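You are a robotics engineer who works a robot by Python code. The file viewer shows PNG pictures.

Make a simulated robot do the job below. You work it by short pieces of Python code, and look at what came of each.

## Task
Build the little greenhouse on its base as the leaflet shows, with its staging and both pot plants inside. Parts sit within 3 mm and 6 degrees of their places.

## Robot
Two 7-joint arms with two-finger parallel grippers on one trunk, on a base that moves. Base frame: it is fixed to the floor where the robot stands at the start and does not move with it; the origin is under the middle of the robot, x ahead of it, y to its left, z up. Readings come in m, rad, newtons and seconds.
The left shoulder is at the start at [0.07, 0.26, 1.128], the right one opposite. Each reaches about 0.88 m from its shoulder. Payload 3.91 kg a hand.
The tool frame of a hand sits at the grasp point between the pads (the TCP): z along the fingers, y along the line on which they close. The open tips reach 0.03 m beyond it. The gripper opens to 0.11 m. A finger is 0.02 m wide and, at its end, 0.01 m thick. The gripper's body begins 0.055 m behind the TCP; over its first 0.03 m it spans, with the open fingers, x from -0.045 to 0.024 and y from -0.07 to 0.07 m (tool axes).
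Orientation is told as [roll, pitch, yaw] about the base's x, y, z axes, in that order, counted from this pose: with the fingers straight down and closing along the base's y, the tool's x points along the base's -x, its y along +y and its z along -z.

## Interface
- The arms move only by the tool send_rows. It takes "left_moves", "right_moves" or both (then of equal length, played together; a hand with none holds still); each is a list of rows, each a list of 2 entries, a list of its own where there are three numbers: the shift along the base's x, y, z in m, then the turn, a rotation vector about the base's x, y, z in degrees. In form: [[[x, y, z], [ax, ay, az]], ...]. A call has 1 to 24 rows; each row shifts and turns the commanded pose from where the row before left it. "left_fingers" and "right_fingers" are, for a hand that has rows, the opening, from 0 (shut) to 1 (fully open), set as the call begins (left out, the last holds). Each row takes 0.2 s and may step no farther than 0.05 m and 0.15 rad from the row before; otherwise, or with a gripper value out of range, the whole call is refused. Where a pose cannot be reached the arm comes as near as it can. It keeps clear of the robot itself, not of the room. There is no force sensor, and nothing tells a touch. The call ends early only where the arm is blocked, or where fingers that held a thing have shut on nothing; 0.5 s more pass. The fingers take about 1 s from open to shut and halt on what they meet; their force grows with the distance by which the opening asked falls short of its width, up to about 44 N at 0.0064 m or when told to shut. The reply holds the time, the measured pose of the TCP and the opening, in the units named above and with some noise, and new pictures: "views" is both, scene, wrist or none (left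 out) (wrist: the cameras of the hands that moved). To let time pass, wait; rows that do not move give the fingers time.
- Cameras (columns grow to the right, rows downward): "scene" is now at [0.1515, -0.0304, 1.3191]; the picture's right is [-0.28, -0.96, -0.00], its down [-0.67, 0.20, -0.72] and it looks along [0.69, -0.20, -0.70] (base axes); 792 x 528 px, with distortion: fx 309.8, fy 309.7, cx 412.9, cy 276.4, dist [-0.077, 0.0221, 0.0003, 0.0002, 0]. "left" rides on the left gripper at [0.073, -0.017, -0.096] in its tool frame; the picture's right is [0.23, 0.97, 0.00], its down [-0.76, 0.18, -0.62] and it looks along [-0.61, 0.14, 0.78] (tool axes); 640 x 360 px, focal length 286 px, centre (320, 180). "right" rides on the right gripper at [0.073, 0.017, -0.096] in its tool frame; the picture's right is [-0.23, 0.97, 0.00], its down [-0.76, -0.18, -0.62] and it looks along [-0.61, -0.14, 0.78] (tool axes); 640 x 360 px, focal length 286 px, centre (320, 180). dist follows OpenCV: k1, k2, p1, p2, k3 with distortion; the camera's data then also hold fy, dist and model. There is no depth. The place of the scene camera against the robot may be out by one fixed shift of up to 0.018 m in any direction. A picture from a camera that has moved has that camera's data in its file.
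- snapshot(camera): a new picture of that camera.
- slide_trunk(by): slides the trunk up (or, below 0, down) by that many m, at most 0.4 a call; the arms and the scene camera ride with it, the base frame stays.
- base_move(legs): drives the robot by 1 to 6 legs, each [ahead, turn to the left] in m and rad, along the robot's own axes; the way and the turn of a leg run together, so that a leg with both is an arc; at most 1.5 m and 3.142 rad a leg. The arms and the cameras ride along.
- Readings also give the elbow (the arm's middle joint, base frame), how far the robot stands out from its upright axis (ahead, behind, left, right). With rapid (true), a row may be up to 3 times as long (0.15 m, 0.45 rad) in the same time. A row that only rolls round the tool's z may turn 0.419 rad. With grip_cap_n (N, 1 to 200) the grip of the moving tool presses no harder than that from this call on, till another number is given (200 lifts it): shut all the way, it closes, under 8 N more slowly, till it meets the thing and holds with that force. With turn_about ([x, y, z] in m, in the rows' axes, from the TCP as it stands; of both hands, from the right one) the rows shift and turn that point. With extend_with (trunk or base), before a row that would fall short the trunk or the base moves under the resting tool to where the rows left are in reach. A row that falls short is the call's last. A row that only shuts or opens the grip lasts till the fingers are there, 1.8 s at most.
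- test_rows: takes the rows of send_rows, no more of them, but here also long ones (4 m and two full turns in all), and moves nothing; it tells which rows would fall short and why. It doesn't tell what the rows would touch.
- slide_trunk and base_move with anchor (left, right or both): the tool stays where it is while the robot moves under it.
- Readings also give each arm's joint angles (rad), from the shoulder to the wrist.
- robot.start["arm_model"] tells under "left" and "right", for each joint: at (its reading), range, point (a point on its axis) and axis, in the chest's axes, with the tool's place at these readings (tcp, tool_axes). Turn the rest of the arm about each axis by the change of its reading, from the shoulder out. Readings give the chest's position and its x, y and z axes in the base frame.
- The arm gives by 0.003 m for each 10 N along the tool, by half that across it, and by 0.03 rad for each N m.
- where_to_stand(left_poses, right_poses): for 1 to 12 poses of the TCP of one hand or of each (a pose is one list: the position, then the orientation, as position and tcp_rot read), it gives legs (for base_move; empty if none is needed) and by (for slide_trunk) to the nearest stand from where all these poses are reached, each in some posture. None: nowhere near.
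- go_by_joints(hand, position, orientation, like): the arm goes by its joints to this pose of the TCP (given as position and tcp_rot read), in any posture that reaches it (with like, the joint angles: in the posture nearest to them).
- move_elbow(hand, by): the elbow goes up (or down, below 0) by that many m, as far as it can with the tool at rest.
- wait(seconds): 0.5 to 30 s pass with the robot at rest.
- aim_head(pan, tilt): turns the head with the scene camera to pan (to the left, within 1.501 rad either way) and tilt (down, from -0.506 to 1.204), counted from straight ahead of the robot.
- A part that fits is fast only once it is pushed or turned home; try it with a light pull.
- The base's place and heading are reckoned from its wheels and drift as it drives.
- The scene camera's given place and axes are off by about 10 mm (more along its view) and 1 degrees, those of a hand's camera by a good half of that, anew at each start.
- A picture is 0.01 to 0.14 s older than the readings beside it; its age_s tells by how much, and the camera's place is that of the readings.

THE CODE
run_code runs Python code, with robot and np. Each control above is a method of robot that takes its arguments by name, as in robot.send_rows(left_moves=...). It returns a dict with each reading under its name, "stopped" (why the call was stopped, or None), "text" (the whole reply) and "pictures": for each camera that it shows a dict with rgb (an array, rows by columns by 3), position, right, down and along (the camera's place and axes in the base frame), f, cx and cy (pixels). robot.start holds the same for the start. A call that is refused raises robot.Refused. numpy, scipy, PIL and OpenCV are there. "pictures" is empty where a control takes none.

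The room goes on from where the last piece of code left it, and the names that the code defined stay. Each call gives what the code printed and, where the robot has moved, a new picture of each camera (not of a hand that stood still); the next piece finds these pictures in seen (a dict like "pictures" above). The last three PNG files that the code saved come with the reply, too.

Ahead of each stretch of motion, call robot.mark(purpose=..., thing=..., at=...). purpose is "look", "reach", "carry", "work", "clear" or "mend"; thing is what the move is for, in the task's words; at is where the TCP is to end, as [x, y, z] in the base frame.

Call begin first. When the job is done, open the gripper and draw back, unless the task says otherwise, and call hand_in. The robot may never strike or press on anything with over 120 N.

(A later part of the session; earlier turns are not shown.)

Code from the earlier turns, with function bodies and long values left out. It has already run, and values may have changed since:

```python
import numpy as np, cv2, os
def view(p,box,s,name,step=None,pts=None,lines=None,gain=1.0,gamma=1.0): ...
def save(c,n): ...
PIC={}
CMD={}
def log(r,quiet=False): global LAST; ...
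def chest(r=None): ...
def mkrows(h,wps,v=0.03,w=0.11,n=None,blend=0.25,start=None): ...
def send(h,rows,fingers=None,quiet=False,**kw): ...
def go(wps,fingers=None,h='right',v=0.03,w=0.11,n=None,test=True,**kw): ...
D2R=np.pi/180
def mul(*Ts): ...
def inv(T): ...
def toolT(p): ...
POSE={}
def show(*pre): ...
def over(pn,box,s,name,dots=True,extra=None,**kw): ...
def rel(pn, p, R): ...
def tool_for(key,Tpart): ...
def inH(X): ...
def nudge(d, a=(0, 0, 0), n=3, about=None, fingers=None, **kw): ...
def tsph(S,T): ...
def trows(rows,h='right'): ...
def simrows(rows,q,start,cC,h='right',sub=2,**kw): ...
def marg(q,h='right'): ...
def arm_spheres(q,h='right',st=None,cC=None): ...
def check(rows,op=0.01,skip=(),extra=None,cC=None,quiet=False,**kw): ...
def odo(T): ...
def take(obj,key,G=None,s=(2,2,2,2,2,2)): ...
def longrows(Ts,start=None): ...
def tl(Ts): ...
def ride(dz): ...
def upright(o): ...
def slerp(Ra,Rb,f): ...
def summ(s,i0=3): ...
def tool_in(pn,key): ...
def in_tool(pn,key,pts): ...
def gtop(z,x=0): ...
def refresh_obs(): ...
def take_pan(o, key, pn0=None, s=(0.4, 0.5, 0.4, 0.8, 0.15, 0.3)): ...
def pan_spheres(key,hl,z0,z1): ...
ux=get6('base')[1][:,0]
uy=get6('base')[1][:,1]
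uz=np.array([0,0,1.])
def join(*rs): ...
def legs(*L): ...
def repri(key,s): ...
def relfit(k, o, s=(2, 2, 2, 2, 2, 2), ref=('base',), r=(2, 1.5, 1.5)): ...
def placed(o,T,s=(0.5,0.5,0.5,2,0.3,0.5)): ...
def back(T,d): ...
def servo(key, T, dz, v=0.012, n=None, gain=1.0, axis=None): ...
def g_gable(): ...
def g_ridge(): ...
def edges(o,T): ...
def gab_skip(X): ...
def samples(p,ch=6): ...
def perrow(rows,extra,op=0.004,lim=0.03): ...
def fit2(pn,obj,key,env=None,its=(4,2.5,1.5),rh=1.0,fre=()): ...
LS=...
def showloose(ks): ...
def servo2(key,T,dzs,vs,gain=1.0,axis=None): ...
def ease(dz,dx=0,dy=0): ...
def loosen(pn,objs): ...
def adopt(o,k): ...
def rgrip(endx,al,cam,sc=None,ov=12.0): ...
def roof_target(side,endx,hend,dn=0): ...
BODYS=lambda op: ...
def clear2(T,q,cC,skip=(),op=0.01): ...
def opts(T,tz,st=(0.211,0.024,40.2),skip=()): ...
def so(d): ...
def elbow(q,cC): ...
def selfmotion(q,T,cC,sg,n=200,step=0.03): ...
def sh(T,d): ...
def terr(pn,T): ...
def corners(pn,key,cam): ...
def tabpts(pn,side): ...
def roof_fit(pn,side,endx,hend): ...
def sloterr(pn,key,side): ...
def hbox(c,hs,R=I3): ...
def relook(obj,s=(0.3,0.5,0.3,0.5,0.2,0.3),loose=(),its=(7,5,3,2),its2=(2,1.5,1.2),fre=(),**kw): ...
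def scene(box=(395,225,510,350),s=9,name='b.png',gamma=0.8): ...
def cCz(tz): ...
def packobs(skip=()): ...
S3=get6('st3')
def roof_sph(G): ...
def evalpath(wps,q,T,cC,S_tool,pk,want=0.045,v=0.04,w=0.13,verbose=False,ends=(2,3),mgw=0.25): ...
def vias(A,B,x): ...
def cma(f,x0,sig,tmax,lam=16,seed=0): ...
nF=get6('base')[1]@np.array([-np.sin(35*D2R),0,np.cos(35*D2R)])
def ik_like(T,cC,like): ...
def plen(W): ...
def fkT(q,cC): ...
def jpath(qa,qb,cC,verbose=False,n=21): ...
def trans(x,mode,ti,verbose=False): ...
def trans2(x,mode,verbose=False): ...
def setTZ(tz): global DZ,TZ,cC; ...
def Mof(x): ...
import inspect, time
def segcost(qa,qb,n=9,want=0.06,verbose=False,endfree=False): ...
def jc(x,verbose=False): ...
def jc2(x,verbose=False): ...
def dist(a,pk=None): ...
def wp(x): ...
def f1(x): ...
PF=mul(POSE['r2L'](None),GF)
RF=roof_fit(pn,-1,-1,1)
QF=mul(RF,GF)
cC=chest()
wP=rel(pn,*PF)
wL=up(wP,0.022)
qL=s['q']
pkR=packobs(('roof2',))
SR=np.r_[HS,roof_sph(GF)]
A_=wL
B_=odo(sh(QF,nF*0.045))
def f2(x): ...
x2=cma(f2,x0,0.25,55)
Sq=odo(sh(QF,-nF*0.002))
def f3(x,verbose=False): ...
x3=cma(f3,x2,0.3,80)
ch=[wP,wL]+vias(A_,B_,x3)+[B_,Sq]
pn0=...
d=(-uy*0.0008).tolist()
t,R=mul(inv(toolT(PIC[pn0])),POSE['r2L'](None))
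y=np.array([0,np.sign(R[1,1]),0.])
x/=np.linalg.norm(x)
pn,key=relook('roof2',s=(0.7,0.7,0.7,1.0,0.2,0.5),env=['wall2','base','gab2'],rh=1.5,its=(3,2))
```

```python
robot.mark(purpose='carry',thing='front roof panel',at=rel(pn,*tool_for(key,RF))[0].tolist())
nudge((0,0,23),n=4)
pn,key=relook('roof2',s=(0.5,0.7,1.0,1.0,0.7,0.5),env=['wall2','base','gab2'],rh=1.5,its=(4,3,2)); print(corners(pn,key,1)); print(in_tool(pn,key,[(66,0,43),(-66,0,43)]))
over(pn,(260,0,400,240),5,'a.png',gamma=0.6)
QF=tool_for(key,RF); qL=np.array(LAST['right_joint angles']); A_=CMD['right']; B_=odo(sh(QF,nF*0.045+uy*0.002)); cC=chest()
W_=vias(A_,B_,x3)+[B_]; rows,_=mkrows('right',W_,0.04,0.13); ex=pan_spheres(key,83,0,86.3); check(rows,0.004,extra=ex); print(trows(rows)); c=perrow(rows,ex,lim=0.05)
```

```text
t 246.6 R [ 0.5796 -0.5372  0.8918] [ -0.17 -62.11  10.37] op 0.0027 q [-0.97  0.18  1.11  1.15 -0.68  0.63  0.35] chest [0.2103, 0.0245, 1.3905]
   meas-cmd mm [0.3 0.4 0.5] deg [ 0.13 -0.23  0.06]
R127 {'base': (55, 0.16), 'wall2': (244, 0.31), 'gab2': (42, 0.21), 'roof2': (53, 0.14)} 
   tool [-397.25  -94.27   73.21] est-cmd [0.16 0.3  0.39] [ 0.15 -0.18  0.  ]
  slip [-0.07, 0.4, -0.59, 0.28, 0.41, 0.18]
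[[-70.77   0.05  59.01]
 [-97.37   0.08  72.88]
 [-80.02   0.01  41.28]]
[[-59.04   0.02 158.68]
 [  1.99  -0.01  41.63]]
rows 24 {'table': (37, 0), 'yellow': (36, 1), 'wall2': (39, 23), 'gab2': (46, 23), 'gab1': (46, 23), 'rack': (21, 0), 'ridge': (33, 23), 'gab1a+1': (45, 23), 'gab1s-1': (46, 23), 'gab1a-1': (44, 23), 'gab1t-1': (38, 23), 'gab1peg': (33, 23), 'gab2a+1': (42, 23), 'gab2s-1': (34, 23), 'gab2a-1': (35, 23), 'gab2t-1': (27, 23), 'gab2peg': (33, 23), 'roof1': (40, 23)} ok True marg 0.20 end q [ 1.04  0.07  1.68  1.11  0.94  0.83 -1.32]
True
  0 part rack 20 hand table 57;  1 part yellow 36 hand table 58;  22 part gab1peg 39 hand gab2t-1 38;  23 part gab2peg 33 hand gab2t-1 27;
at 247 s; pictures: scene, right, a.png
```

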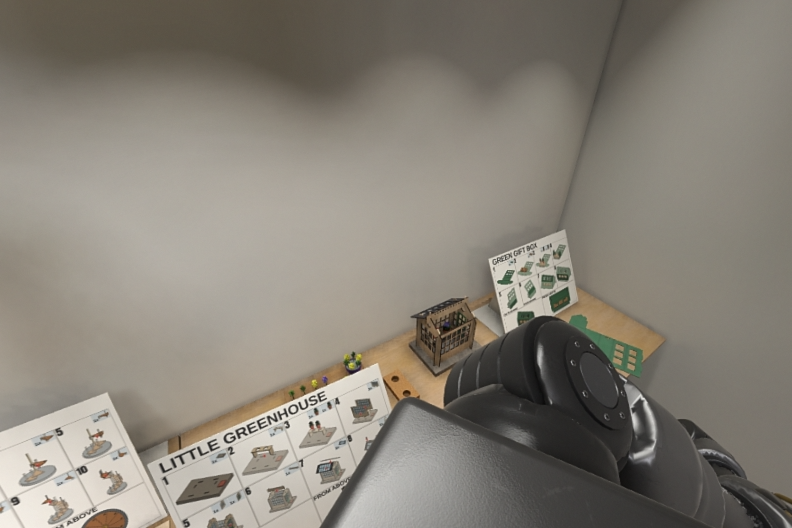

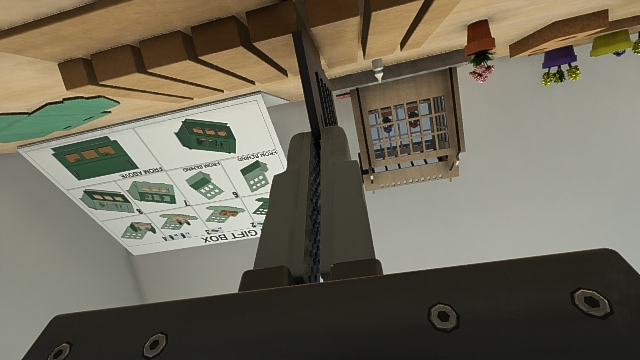

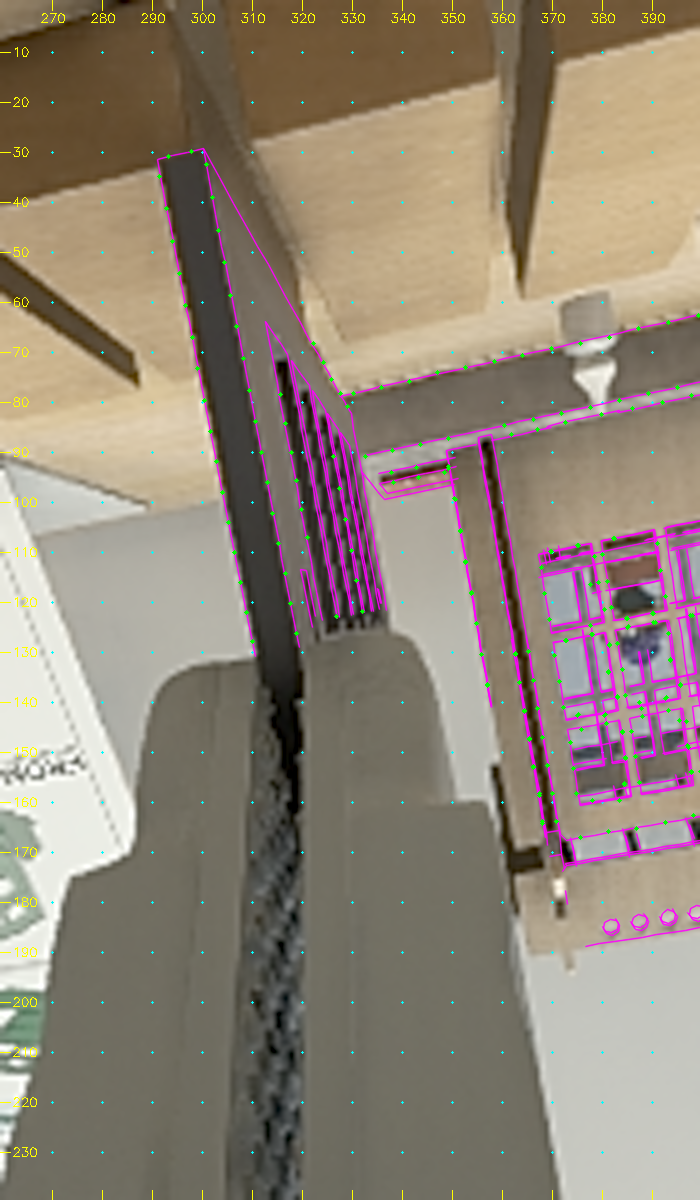

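```python
w0=(A_[0]+uz*0.04+ux*0.02+uy*0.015,slerp(A_[1],W_[0][1],0.15))
rows,_=mkrows('right',[w0]+W_,0.04,0.13,n=24); print(max(np.linalg.norm(r[0]) for r in rows),np.radians(max(np.linalg.norm(r[1]) for r in rows)))
check(rows,0.004,extra=ex); assert trows(rows); c=perrow(rows,ex,lim=0.05); assert c[1:].min()>0.024
send('right',rows); print(inH(LAST['right_elbow']).round(0))
pn,key=relook('roof2',s=(0.3,1.0,0.3,1.0,0.2,1.0),its=(6,4,2.5,1.5),rh=1.5); sloterr(pn,key,-1)
over(pn,(0,0,640,360),2.5,'a.png',gamma=0.6)
```

```text
0.03962622149554867 0.12878521986053346
rows 24 {'table': (40, 0), 'yellow': (47, 1), 'wall2': (39, 23), 'gab2': (46, 23), 'gab1': (46, 23), 'rack': (24, 0), 'ridge': (33, 23), 'gab1a+1': (45, 23), 'gab1s-1': (46, 23), 'gab1a-1': (44, 23), 'gab1t-1': (38, 23), 'gab1peg': (33, 23), 'gab2a+1': (42, 23), 'gab2s-1': (34, 23), 'gab2a-1': (35, 23), 'gab2t-1': (27, 23), 'gab2peg': (33, 23), 'roof1': (40, 23)} ok True marg 0.19 end q [ 1.04  0.07  1.68  1.11  0.94  0.83 -1.32]
  0 part rack 23 hand table 62;  1 part yellow 47 hand table 69;  22 part gab1peg 39 hand gab2t-1 38;  23 part gab2peg 33 hand gab2t-1 27;
t 252.1 R [ 0.884  -0.2751  1.0046] [-71.85 -30.6  -21.72] op 0.0027 q [ 1.05  0.06  1.7   1.13  0.92  0.83 -1.33] chest [0.21, 0.025, 1.3904]
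   meas-cmd mm [0.1 2.  0.6] deg [ 0.15 -0.23  0.04]
[-159.  446.  381.]
R128 {'ridge': (43, 0.7), 'roof1': (38, 0.48), 'wall1': (50, 0.2), 'wall2': (33, 0.35), 'gab1': (21, 0.52), 'gab2': (48, 0.19), 'roof2': (55, 0.13)} 
   tool [-48.06 106.74 186.17] est-cmd [1.18 2.44 0.61] [0.16 0.03 0.17]
  slip [0.03, 0.15, 0.2, -0.03, 0.03, 0.06]
  slot-tab (s,y,n): door end [-2.    3.91 43.64] left end [-1.97  4.3  44.32] pitch err -0.03
at 252 s; pictures: scene, right, a.png
```

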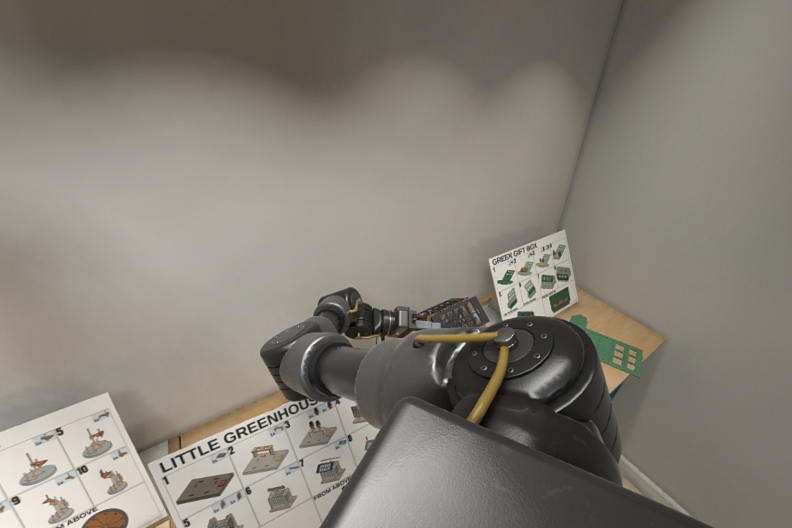

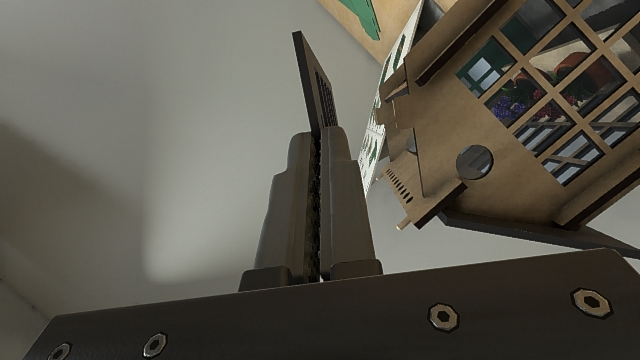

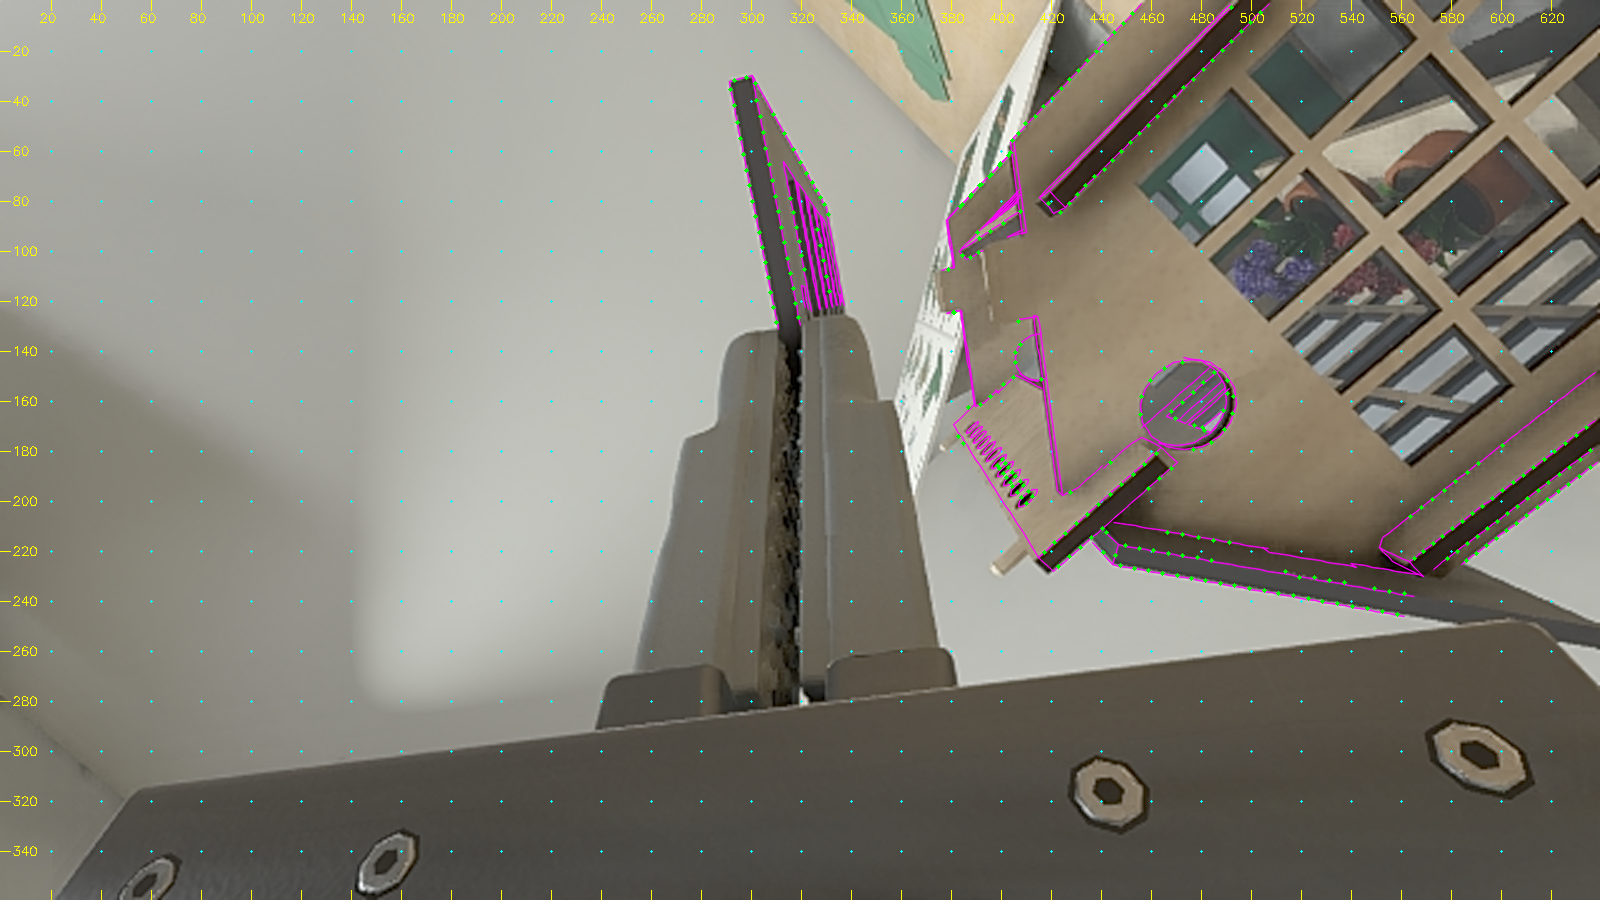

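```python
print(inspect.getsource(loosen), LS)
lk=loosen(pn,['gab2','gab1','ridge','wall2']); fit2(pn,'roof2',key,fre=lk,its=(2,1.5,1.2)); showloose(lk); sloterr(pn,key,-1)
RF=roof_fit(pn,-1,-1,1); print(inH(RF[0]),[inH(x).round(2) for x in tabpts(pn,-1)])
over(pn,(280,20,500,240),6,'a.png',gamma=0.6)
save(view(PIC[pn],(360,80,440,150),14,None,gamma=0.6),'b.png')
```

```text
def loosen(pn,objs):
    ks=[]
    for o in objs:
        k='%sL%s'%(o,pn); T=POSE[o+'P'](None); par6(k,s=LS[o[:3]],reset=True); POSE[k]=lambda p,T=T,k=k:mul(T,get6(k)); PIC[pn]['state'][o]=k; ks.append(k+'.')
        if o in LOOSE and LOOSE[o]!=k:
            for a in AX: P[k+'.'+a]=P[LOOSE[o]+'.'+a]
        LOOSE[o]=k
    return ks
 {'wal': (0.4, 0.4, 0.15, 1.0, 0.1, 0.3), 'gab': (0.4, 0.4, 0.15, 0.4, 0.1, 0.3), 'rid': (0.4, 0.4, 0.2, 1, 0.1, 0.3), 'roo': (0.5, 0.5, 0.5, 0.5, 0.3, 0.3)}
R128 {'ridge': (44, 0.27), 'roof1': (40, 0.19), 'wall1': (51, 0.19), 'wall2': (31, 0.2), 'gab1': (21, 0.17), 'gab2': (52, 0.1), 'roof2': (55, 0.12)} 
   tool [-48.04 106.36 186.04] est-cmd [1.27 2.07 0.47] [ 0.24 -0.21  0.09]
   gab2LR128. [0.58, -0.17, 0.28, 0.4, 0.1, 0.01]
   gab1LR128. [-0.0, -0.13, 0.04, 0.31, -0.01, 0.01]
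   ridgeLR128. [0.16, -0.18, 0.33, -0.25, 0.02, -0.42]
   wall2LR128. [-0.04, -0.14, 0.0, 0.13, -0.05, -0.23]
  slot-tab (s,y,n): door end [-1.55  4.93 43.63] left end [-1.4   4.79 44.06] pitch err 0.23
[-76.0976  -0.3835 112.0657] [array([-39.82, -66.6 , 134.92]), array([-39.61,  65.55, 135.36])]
at 252 s; pictures: a.png, b.png
```

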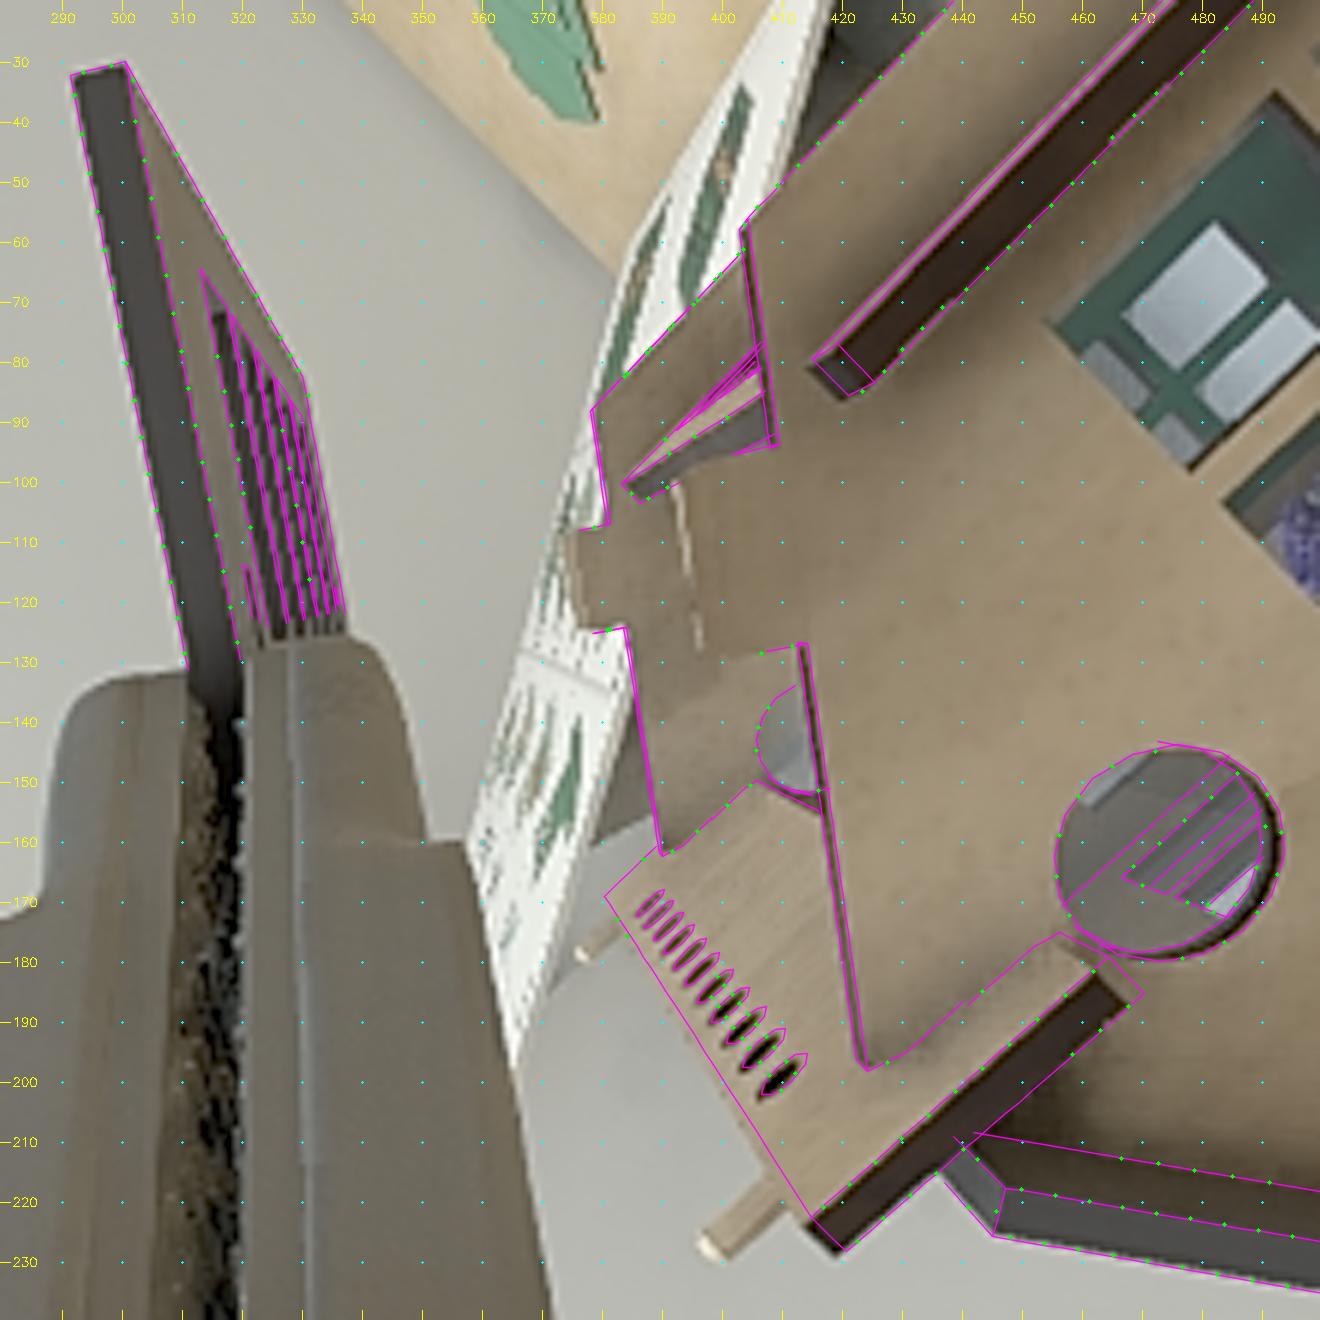

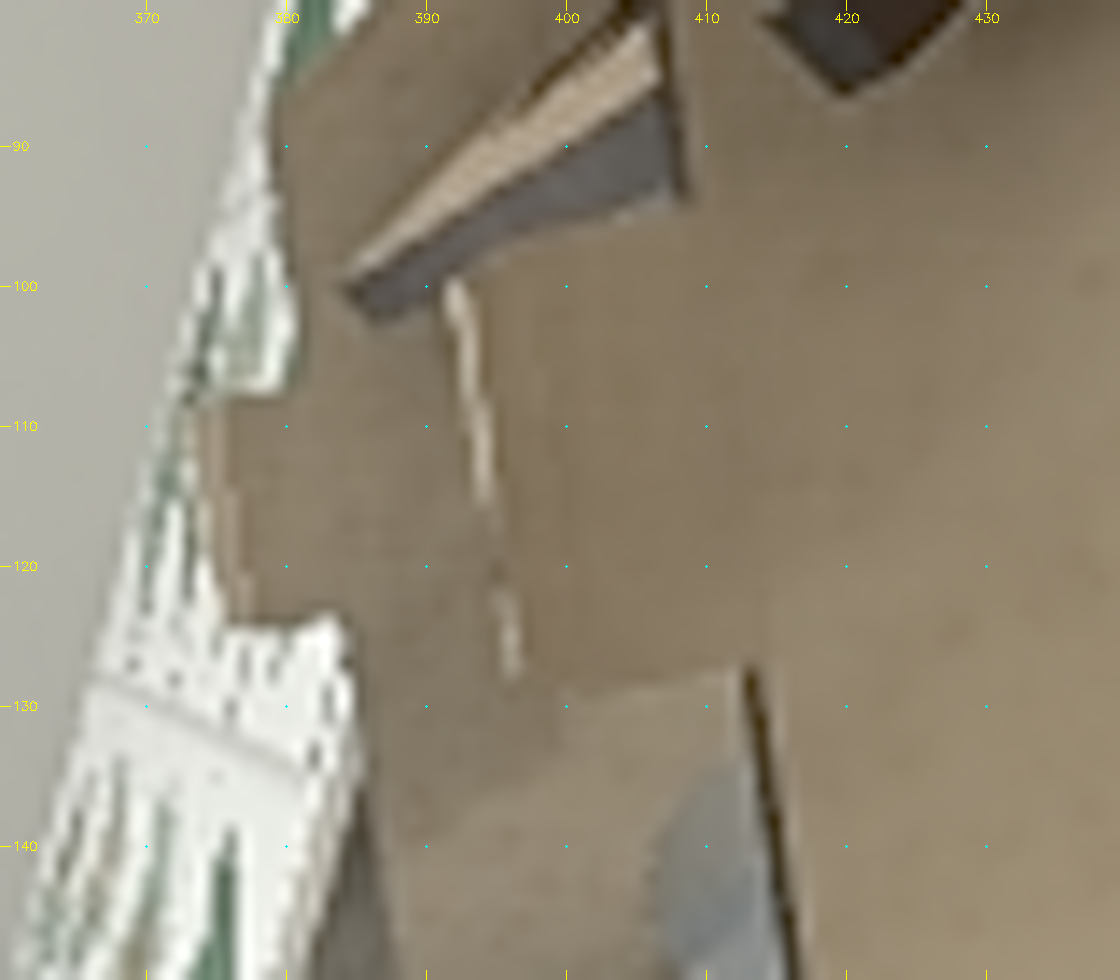

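```python
servo(key,RF,13,v=0.008,gain=0.85,axis=nF)
pn,key=relook('roof2',s=(0.2,0.3,0.2,0.3,0.1,0.3),loose=['gab2','gab1','ridge','wall2'],its=(5,3.5,2.5,1.5)); E=sloterr(pn,key,-1); print(corners(pn,key,1))
over(pn,(260,10,480,230),6,'a.png',gamma=0.6)
```

```text
t 253.7 R [ 0.9017 -0.2774  0.9789] [-72.42 -30.71 -21.6 ] op 0.0027 q [ 1.05  0.16  1.8   0.91  0.88  0.97 -1.26] chest [0.2104, 0.0246, 1.3904]
   meas-cmd mm [0.  0.5 0.9] deg [-0.21 -0.23  0.12]
R129 {'ridge': (9, 0.3), 'roof1': (32, 0.33), 'wall1': (71, 0.15), 'wall2': (25, 0.11), 'gab2': (82, 0.17), 'roof2': (56, 0.11)} 
   tool [-32.16 101.39 159.78] est-cmd [0.36 1.06 0.4 ] [-0.23 -0.17  0.14]
  slip [-0.0, -0.03, 0.02, 0.02, -0.0, -0.02]
   gab2LR129. [0.07, 0.06, 0.41, 0.18, 0.14, -0.05]
   gab1LR129. [-0.0, -0.13, 0.04, 0.31, -0.01, 0.01]
   ridgeLR129. [0.06, -0.35, 0.04, -0.14, -0.01, -0.21]
   wall2LR129. [-0.0, -0.03, -0.0, 0.16, -0.0, -0.02]
  slot-tab (s,y,n): door end [-0.2  -0.11 14.68] left end [ 0.26 -1.04 13.54] pitch err -0.08
[[-70.83  -0.03  58.76]
 [-97.44   0.03  72.61]
 [-80.07  -0.05  41.02]]
at 254 s; pictures: scene, right, a.png
```

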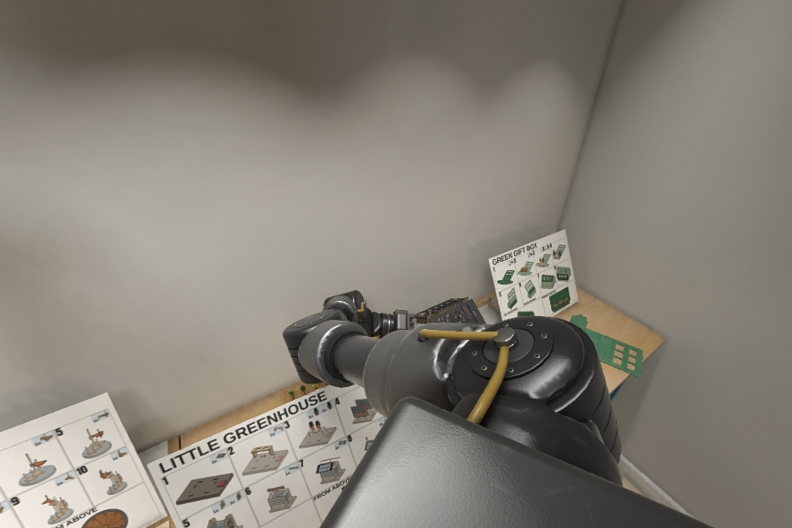

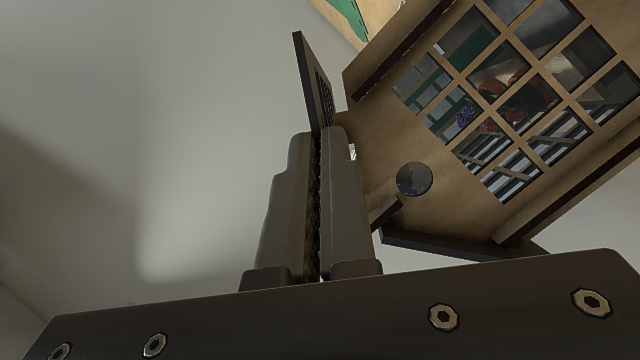

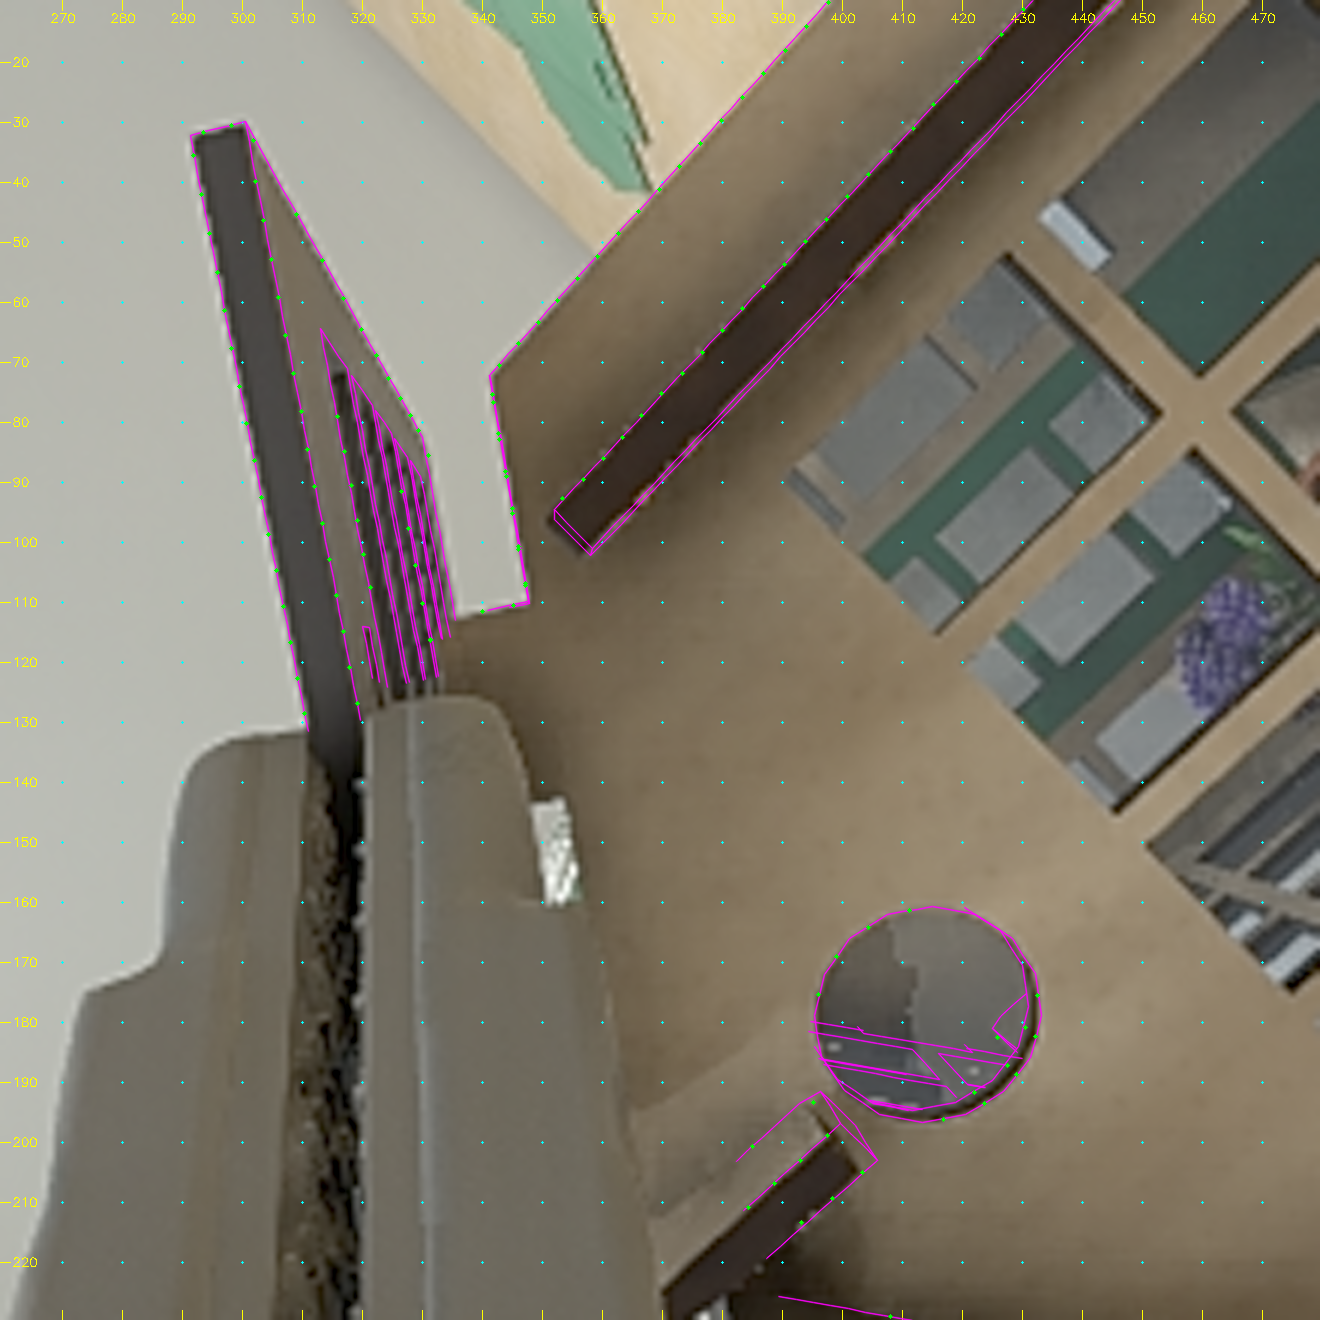

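```python
a,b=tabpts(pn,-1); print(inH(a),inH(b)); show('gab2L'+pn); show('pic'+pn)
RF=roof_fit(pn,-1,-1,1); RF=sh(RF,uy*((inH(b)[1]-66-0.1)-inH(RF[0])[1])*1e-3); print(inH(RF[0]))
servo2(key,RF,[9.5,3.5],[0.003,0.0045],gain=0.7,axis=nF)
pn,key=relook('roof2',s=(0.2,1.0,0.2,0.7,0.2,1.0),loose=['gab2','ridge','wall2'],rh=1.5,its=(5,3.5,2.5,1.5)); E=sloterr(pn,key,-1); print(corners(pn,key,1))
over(pn,(260,10,480,230),6,'a.png',gamma=0.6)
```

```text
[-39.8248 -66.5953 134.9209] [-40.0231  66.3268 135.5194]
gab2LR129 .x=0.07(0.21) .y=0.06(0.30) .z=0.41(0.08) .a=0.18(0.15) .b=0.14(0.07) .c=-0.05(0.18)
picR129 .x=0.45(0.31) .y=0.29(0.14) .z=-1.15(0.22) .a=0.07(0.07) .b=0.01(0.09) .c=-0.05(0.07)
[-76.3055   0.2268 112.145 ]
t 254.9 R [ 0.9036 -0.2766  0.9729] [-72.42 -30.42 -21.77] op 0.0027 q [ 1.05  0.2   1.85  0.84  0.87  1.03 -1.25] chest [0.2103, 0.0245, 1.3912]
   meas-cmd mm [-2.3 -0.8  3.5] deg [-0.48  0.06 -0.17]
R130 {'ridge': (4, 0.83), 'roof1': (26, 0.32), 'wall1': (79, 0.1), 'wall2': (28, 0.09), 'gab2': (71, 0.08), 'roof2': (52, 0.12)} 
   tool [-29.53 102.13 154.17] est-cmd [-2.94  0.61  2.81] [-0.58 -0.01 -0.18]
  slip [-0.01, -0.12, 0.02, -0.09, -0.01, -0.05]
   gab2LR130. [0.53, 0.07, 0.03, 0.15, 0.04, 0.14]
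   ridgeLR130. [0.1, -0.43, 0.04, -0.18, -0.01, -0.27]
   wall2LR130. [-0.01, 0.07, 0.2, 0.15, -0.12, 0.06]
  slot-tab (s,y,n): door end [ 1.32 -0.65  8.87] left end [ 1.4  -0.15  8.04] pitch err -0.34
[[-70.81  -0.06  58.75]
 [-97.41  -0.06  72.62]
 [-80.05  -0.07  41.02]]
at 255 s; pictures: scene, right, a.png
```

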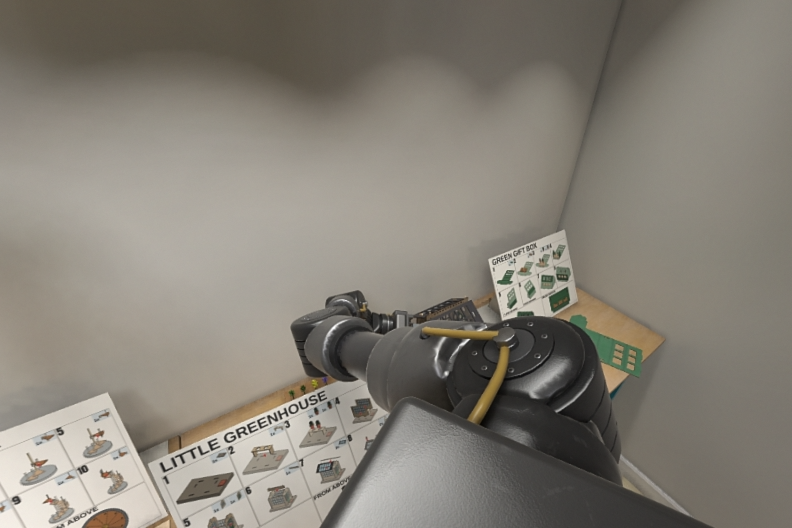

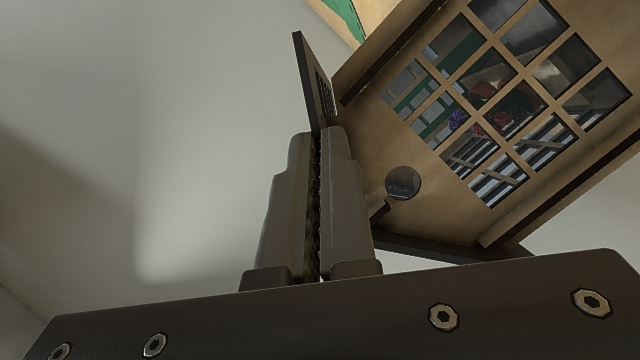

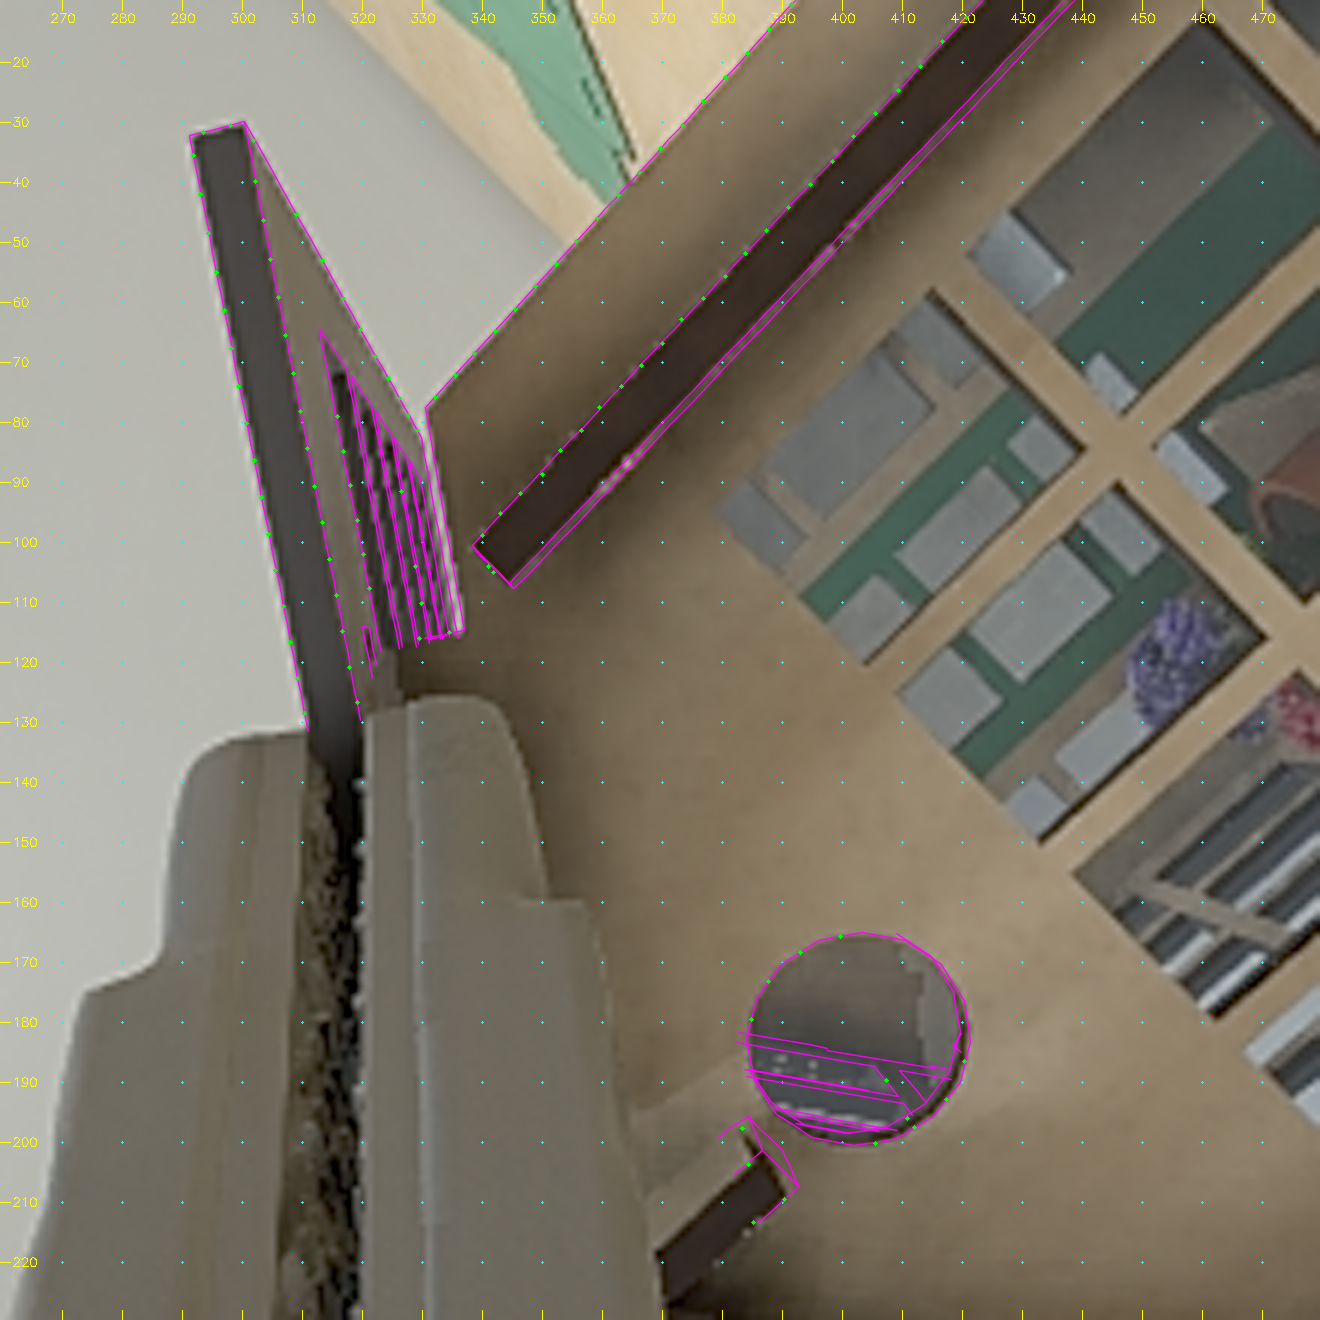

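```python
nH=np.array([-np.sin(35*D2R),0,np.cos(35*D2R)]); sH=np.array([-np.cos(35*D2R),0,-np.sin(35*D2R)])
nudge(nH*3.6-sH*0.2,n=2)
pn,key=relook('roof2',s=(0.2,0.5,0.2,0.5,0.2,0.5),loose=['gab2','ridge','wall2'],rh=1.5,its=(5,3.5,2.5,1.5)); E=sloterr(pn,key,-1); print(corners(pn,key,1))
over(pn,(280,60,400,160),10,'a.png',gamma=0.6,dots=False)
```

```text
t 255.5 R [ 0.9038 -0.2767  0.9733] [-71.96 -30.25 -21.94] op 0.0027 q [ 1.06  0.19  1.84  0.86  0.88  1.   -1.26] chest [0.2115, 0.0252, 1.3902]
   meas-cmd mm [-0.3 -0.2  0.7] deg [-0.05  0.01 -0.15]
R131 {'ridge': (3, 0.35), 'roof1': (25, 0.15), 'wall1': (82, 0.05), 'wall2': (26, 0.09), 'gab2': (67, 0.1), 'roof2': (54, 0.11)} 
   tool [-29.55 101.83 154.46] est-cmd [-1.04  0.67  0.04] [-0.16 -0.02 -0.1 ]
  slip [-0.01, -0.05, 0.01, -0.0, -0.01, -0.04]
   gab2LR131. [0.58, -0.03, -0.01, 0.1, 0.09, 0.03]
   ridgeLR131. [0.12, -0.44, 0.0, -0.02, -0.0, -0.35]
   wall2LR131. [0.01, 0.11, 0.0, 0.23, -0.0, 0.08]
  slot-tab (s,y,n): door end [ 1.65 -0.89  8.05] left end [ 1.47 -0.49  8.12] pitch err -0.25
[[-70.79  -0.06  58.75]
 [-97.4   -0.07  72.61]
 [-80.03  -0.07  41.01]]
at 256 s; pictures: scene, a.png
```

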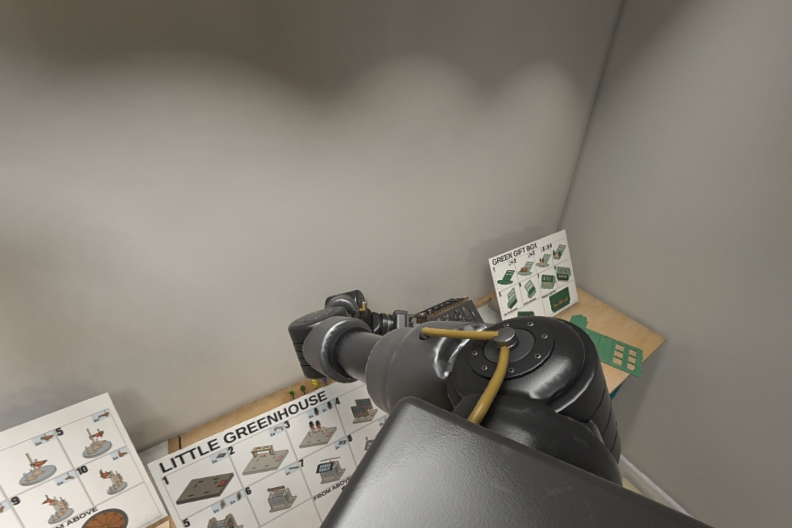

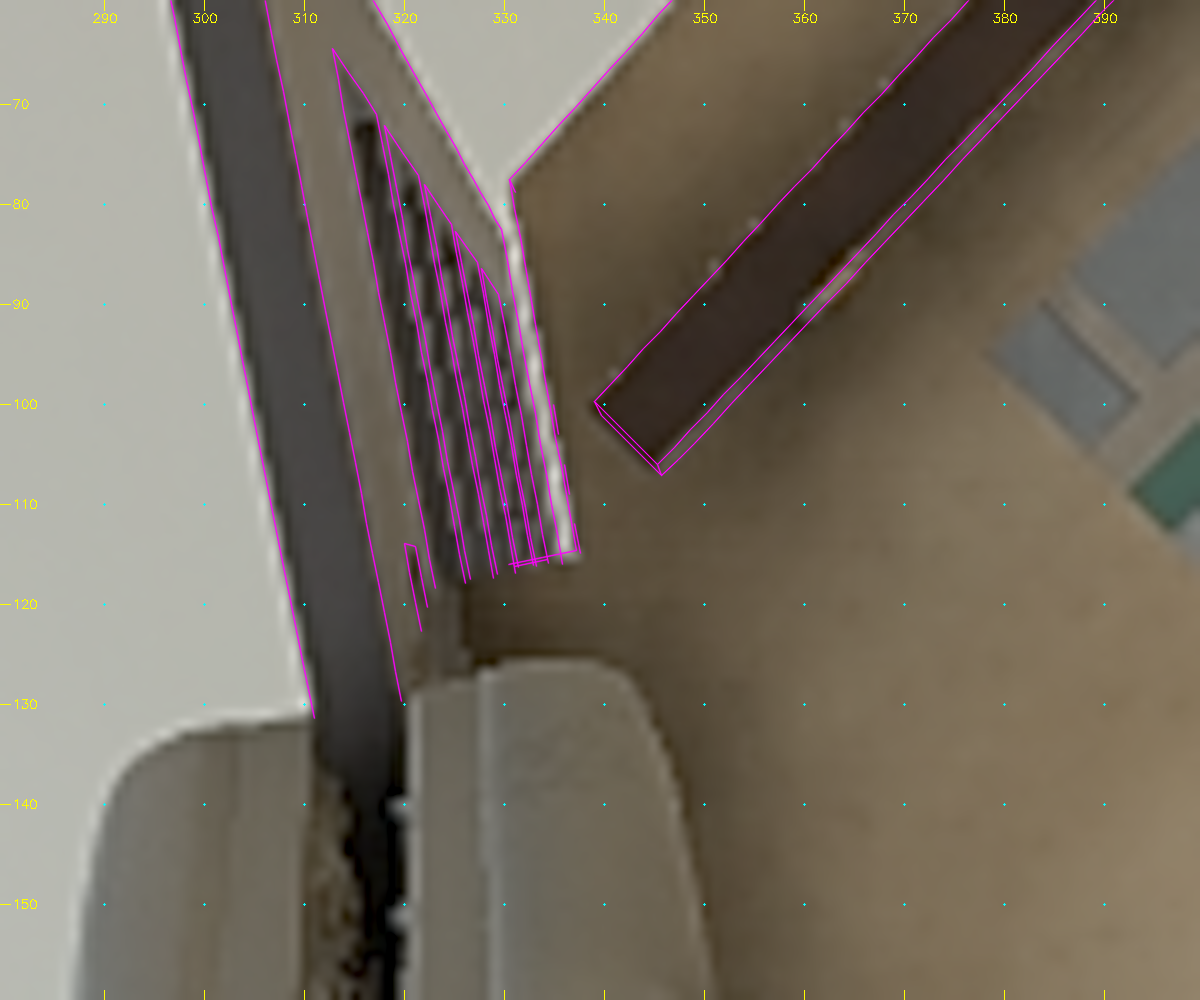

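```python
nudge(nH*0.2-sH*1.1+np.array([0,0.3,0]),n=2)
pn,key=relook('roof2',s=(0.2,0.5,0.2,0.5,0.2,0.5),loose=['gab2','ridge','wall2'],rh=1.5,its=(5,3.5,2.5,1.5)); E=sloterr(pn,key,-1); print(corners(pn,key,1))
over(pn,(280,60,400,160),10,'a.png',gamma=0.6,dots=False)
```

```text
t 256.0 R [ 0.9051 -0.2754  0.974 ] [-72.19 -30.31 -21.89] op 0.0027 q [ 1.06  0.2   1.84  0.85  0.88  1.02 -1.26] chest [0.2112, 0.0252, 1.3903]
   meas-cmd mm [-0.1  0.8  0.3] deg [-0.22  0.07 -0.18]
R132 {'ridge': (3, 0.02), 'roof1': (25, 0.18), 'wall1': (78, 0.03), 'wall2': (27, 0.15), 'gab2': (66, 0.07), 'roof2': (55, 0.12)} 
   tool [-29.27 101.8  154.35] est-cmd [-1.47  0.25 -0.87] [-0.28 -0.11 -0.13]
  slip [-0.01, -0.0, 0.01, 0.0, -0.01, -0.0]
   gab2LR132. [0.69, -0.08, -0.05, 0.1, 0.14, -0.02]
   ridgeLR132. [0.16, -0.58, -0.0, 0.09, 0.0, -0.46]
   wall2LR132. [-0.0, 0.09, 0.0, 0.32, -0.0, 0.07]
  slot-tab (s,y,n): door end [ 1.32 -0.91  8.15] left end [ 1.47 -0.5   8.07] pitch err -0.19
[[-70.77  -0.06  58.75]
 [-97.38  -0.07  72.61]
 [-80.02  -0.07  41.01]]
at 256 s; pictures: scene, a.png
```

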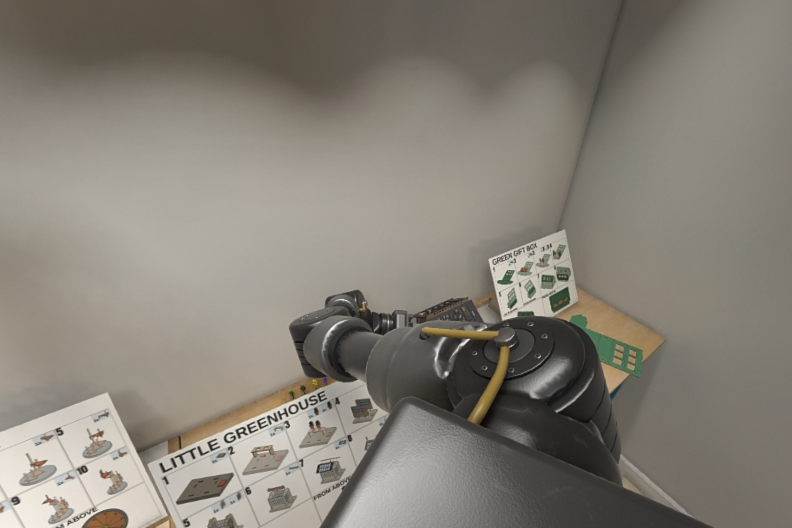

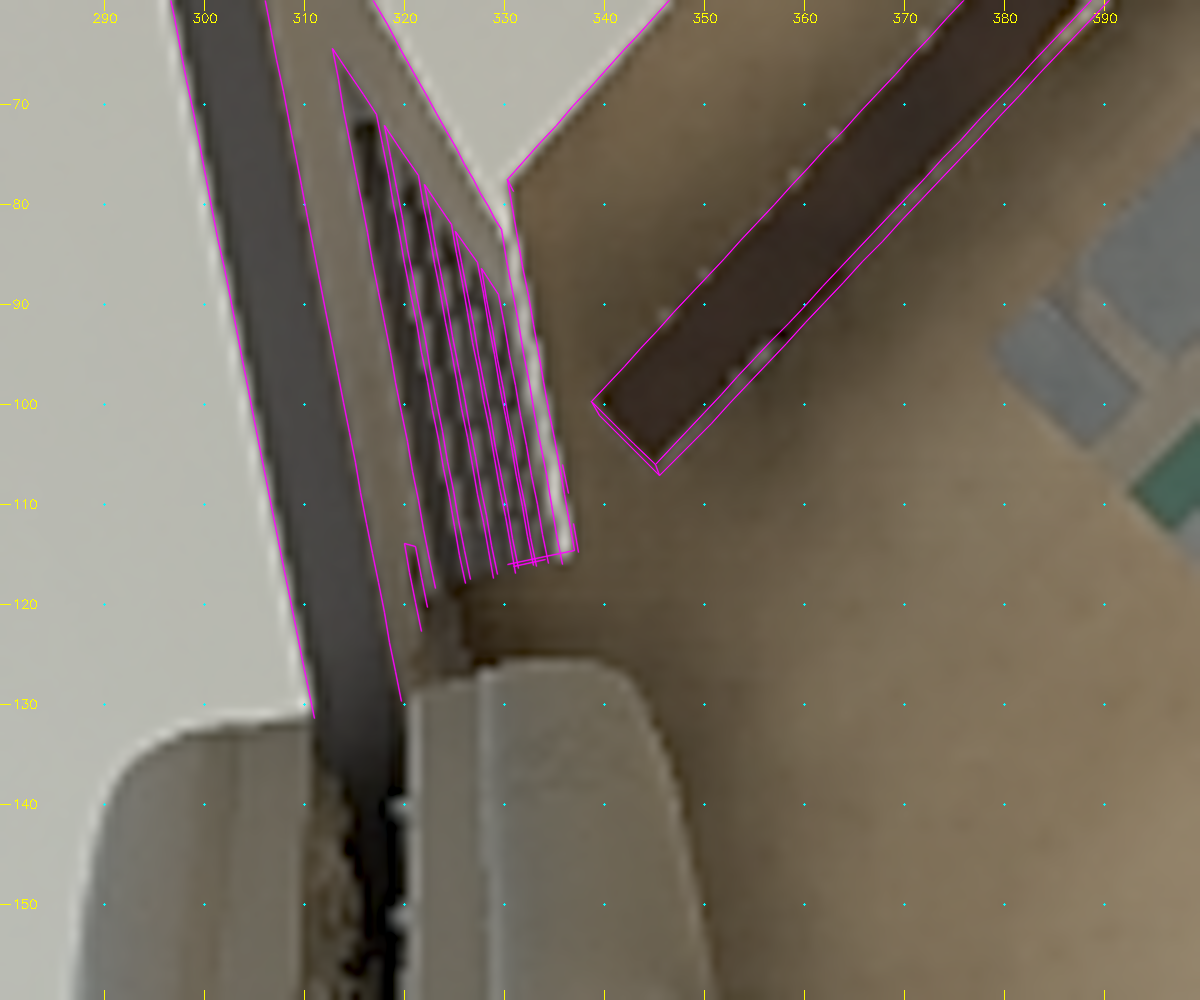

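```python
nudge(nH*1.4+sH*0.1,n=2)
pn,key=relook('roof2',s=(0.2,0.5,0.2,0.5,0.2,0.5),loose=['gab2','ridge','wall2'],rh=1.5,its=(5,3.5,2.5,1.5)); E=sloterr(pn,key,-1); print(corners(pn,key,1))
over(pn,(280,60,400,160),10,'a.png',gamma=0.6,dots=False)
```

```text
t 256.6 R [ 0.9043 -0.2779  0.9748] [-72.08 -30.25 -21.89] op 0.0027 q [ 1.06  0.19  1.84  0.86  0.88  1.   -1.26] chest [0.2117, 0.0252, 1.3902]
   meas-cmd mm [ 0.4 -1.1 -0.3] deg [-0.12 -0.   -0.11]
R133 {'ridge': (4, 0.23), 'roof1': (28, 0.08), 'wall1': (79, 0.1), 'wall2': (25, 0.08), 'gab2': (66, 0.09), 'roof2': (53, 0.14)} 
   tool [-28.74 101.36 154.9 ] est-cmd [ 0.    0.08 -1.41] [-0.2   0.04 -0.09]
  slip [-0.01, -0.01, 0.02, -0.02, -0.01, -0.01]
   gab2LR133. [0.6, 0.03, 0.14, 0.21, 0.08, 0.08]
   ridgeLR133. [0.13, -0.53, 0.04, 0.01, -0.01, -0.34]
   wall2LR133. [0.0, 0.02, 0.0, 0.48, -0.0, 0.01]
  slot-tab (s,y,n): door end [ 0.61 -1.33  8.06] left end [ 0.61 -0.7   7.93] pitch err -0.33
[[-70.76  -0.08  58.74]
 [-97.36  -0.1   72.61]
 [-80.    -0.08  41.01]]
at 257 s; pictures: scene, a.png
```

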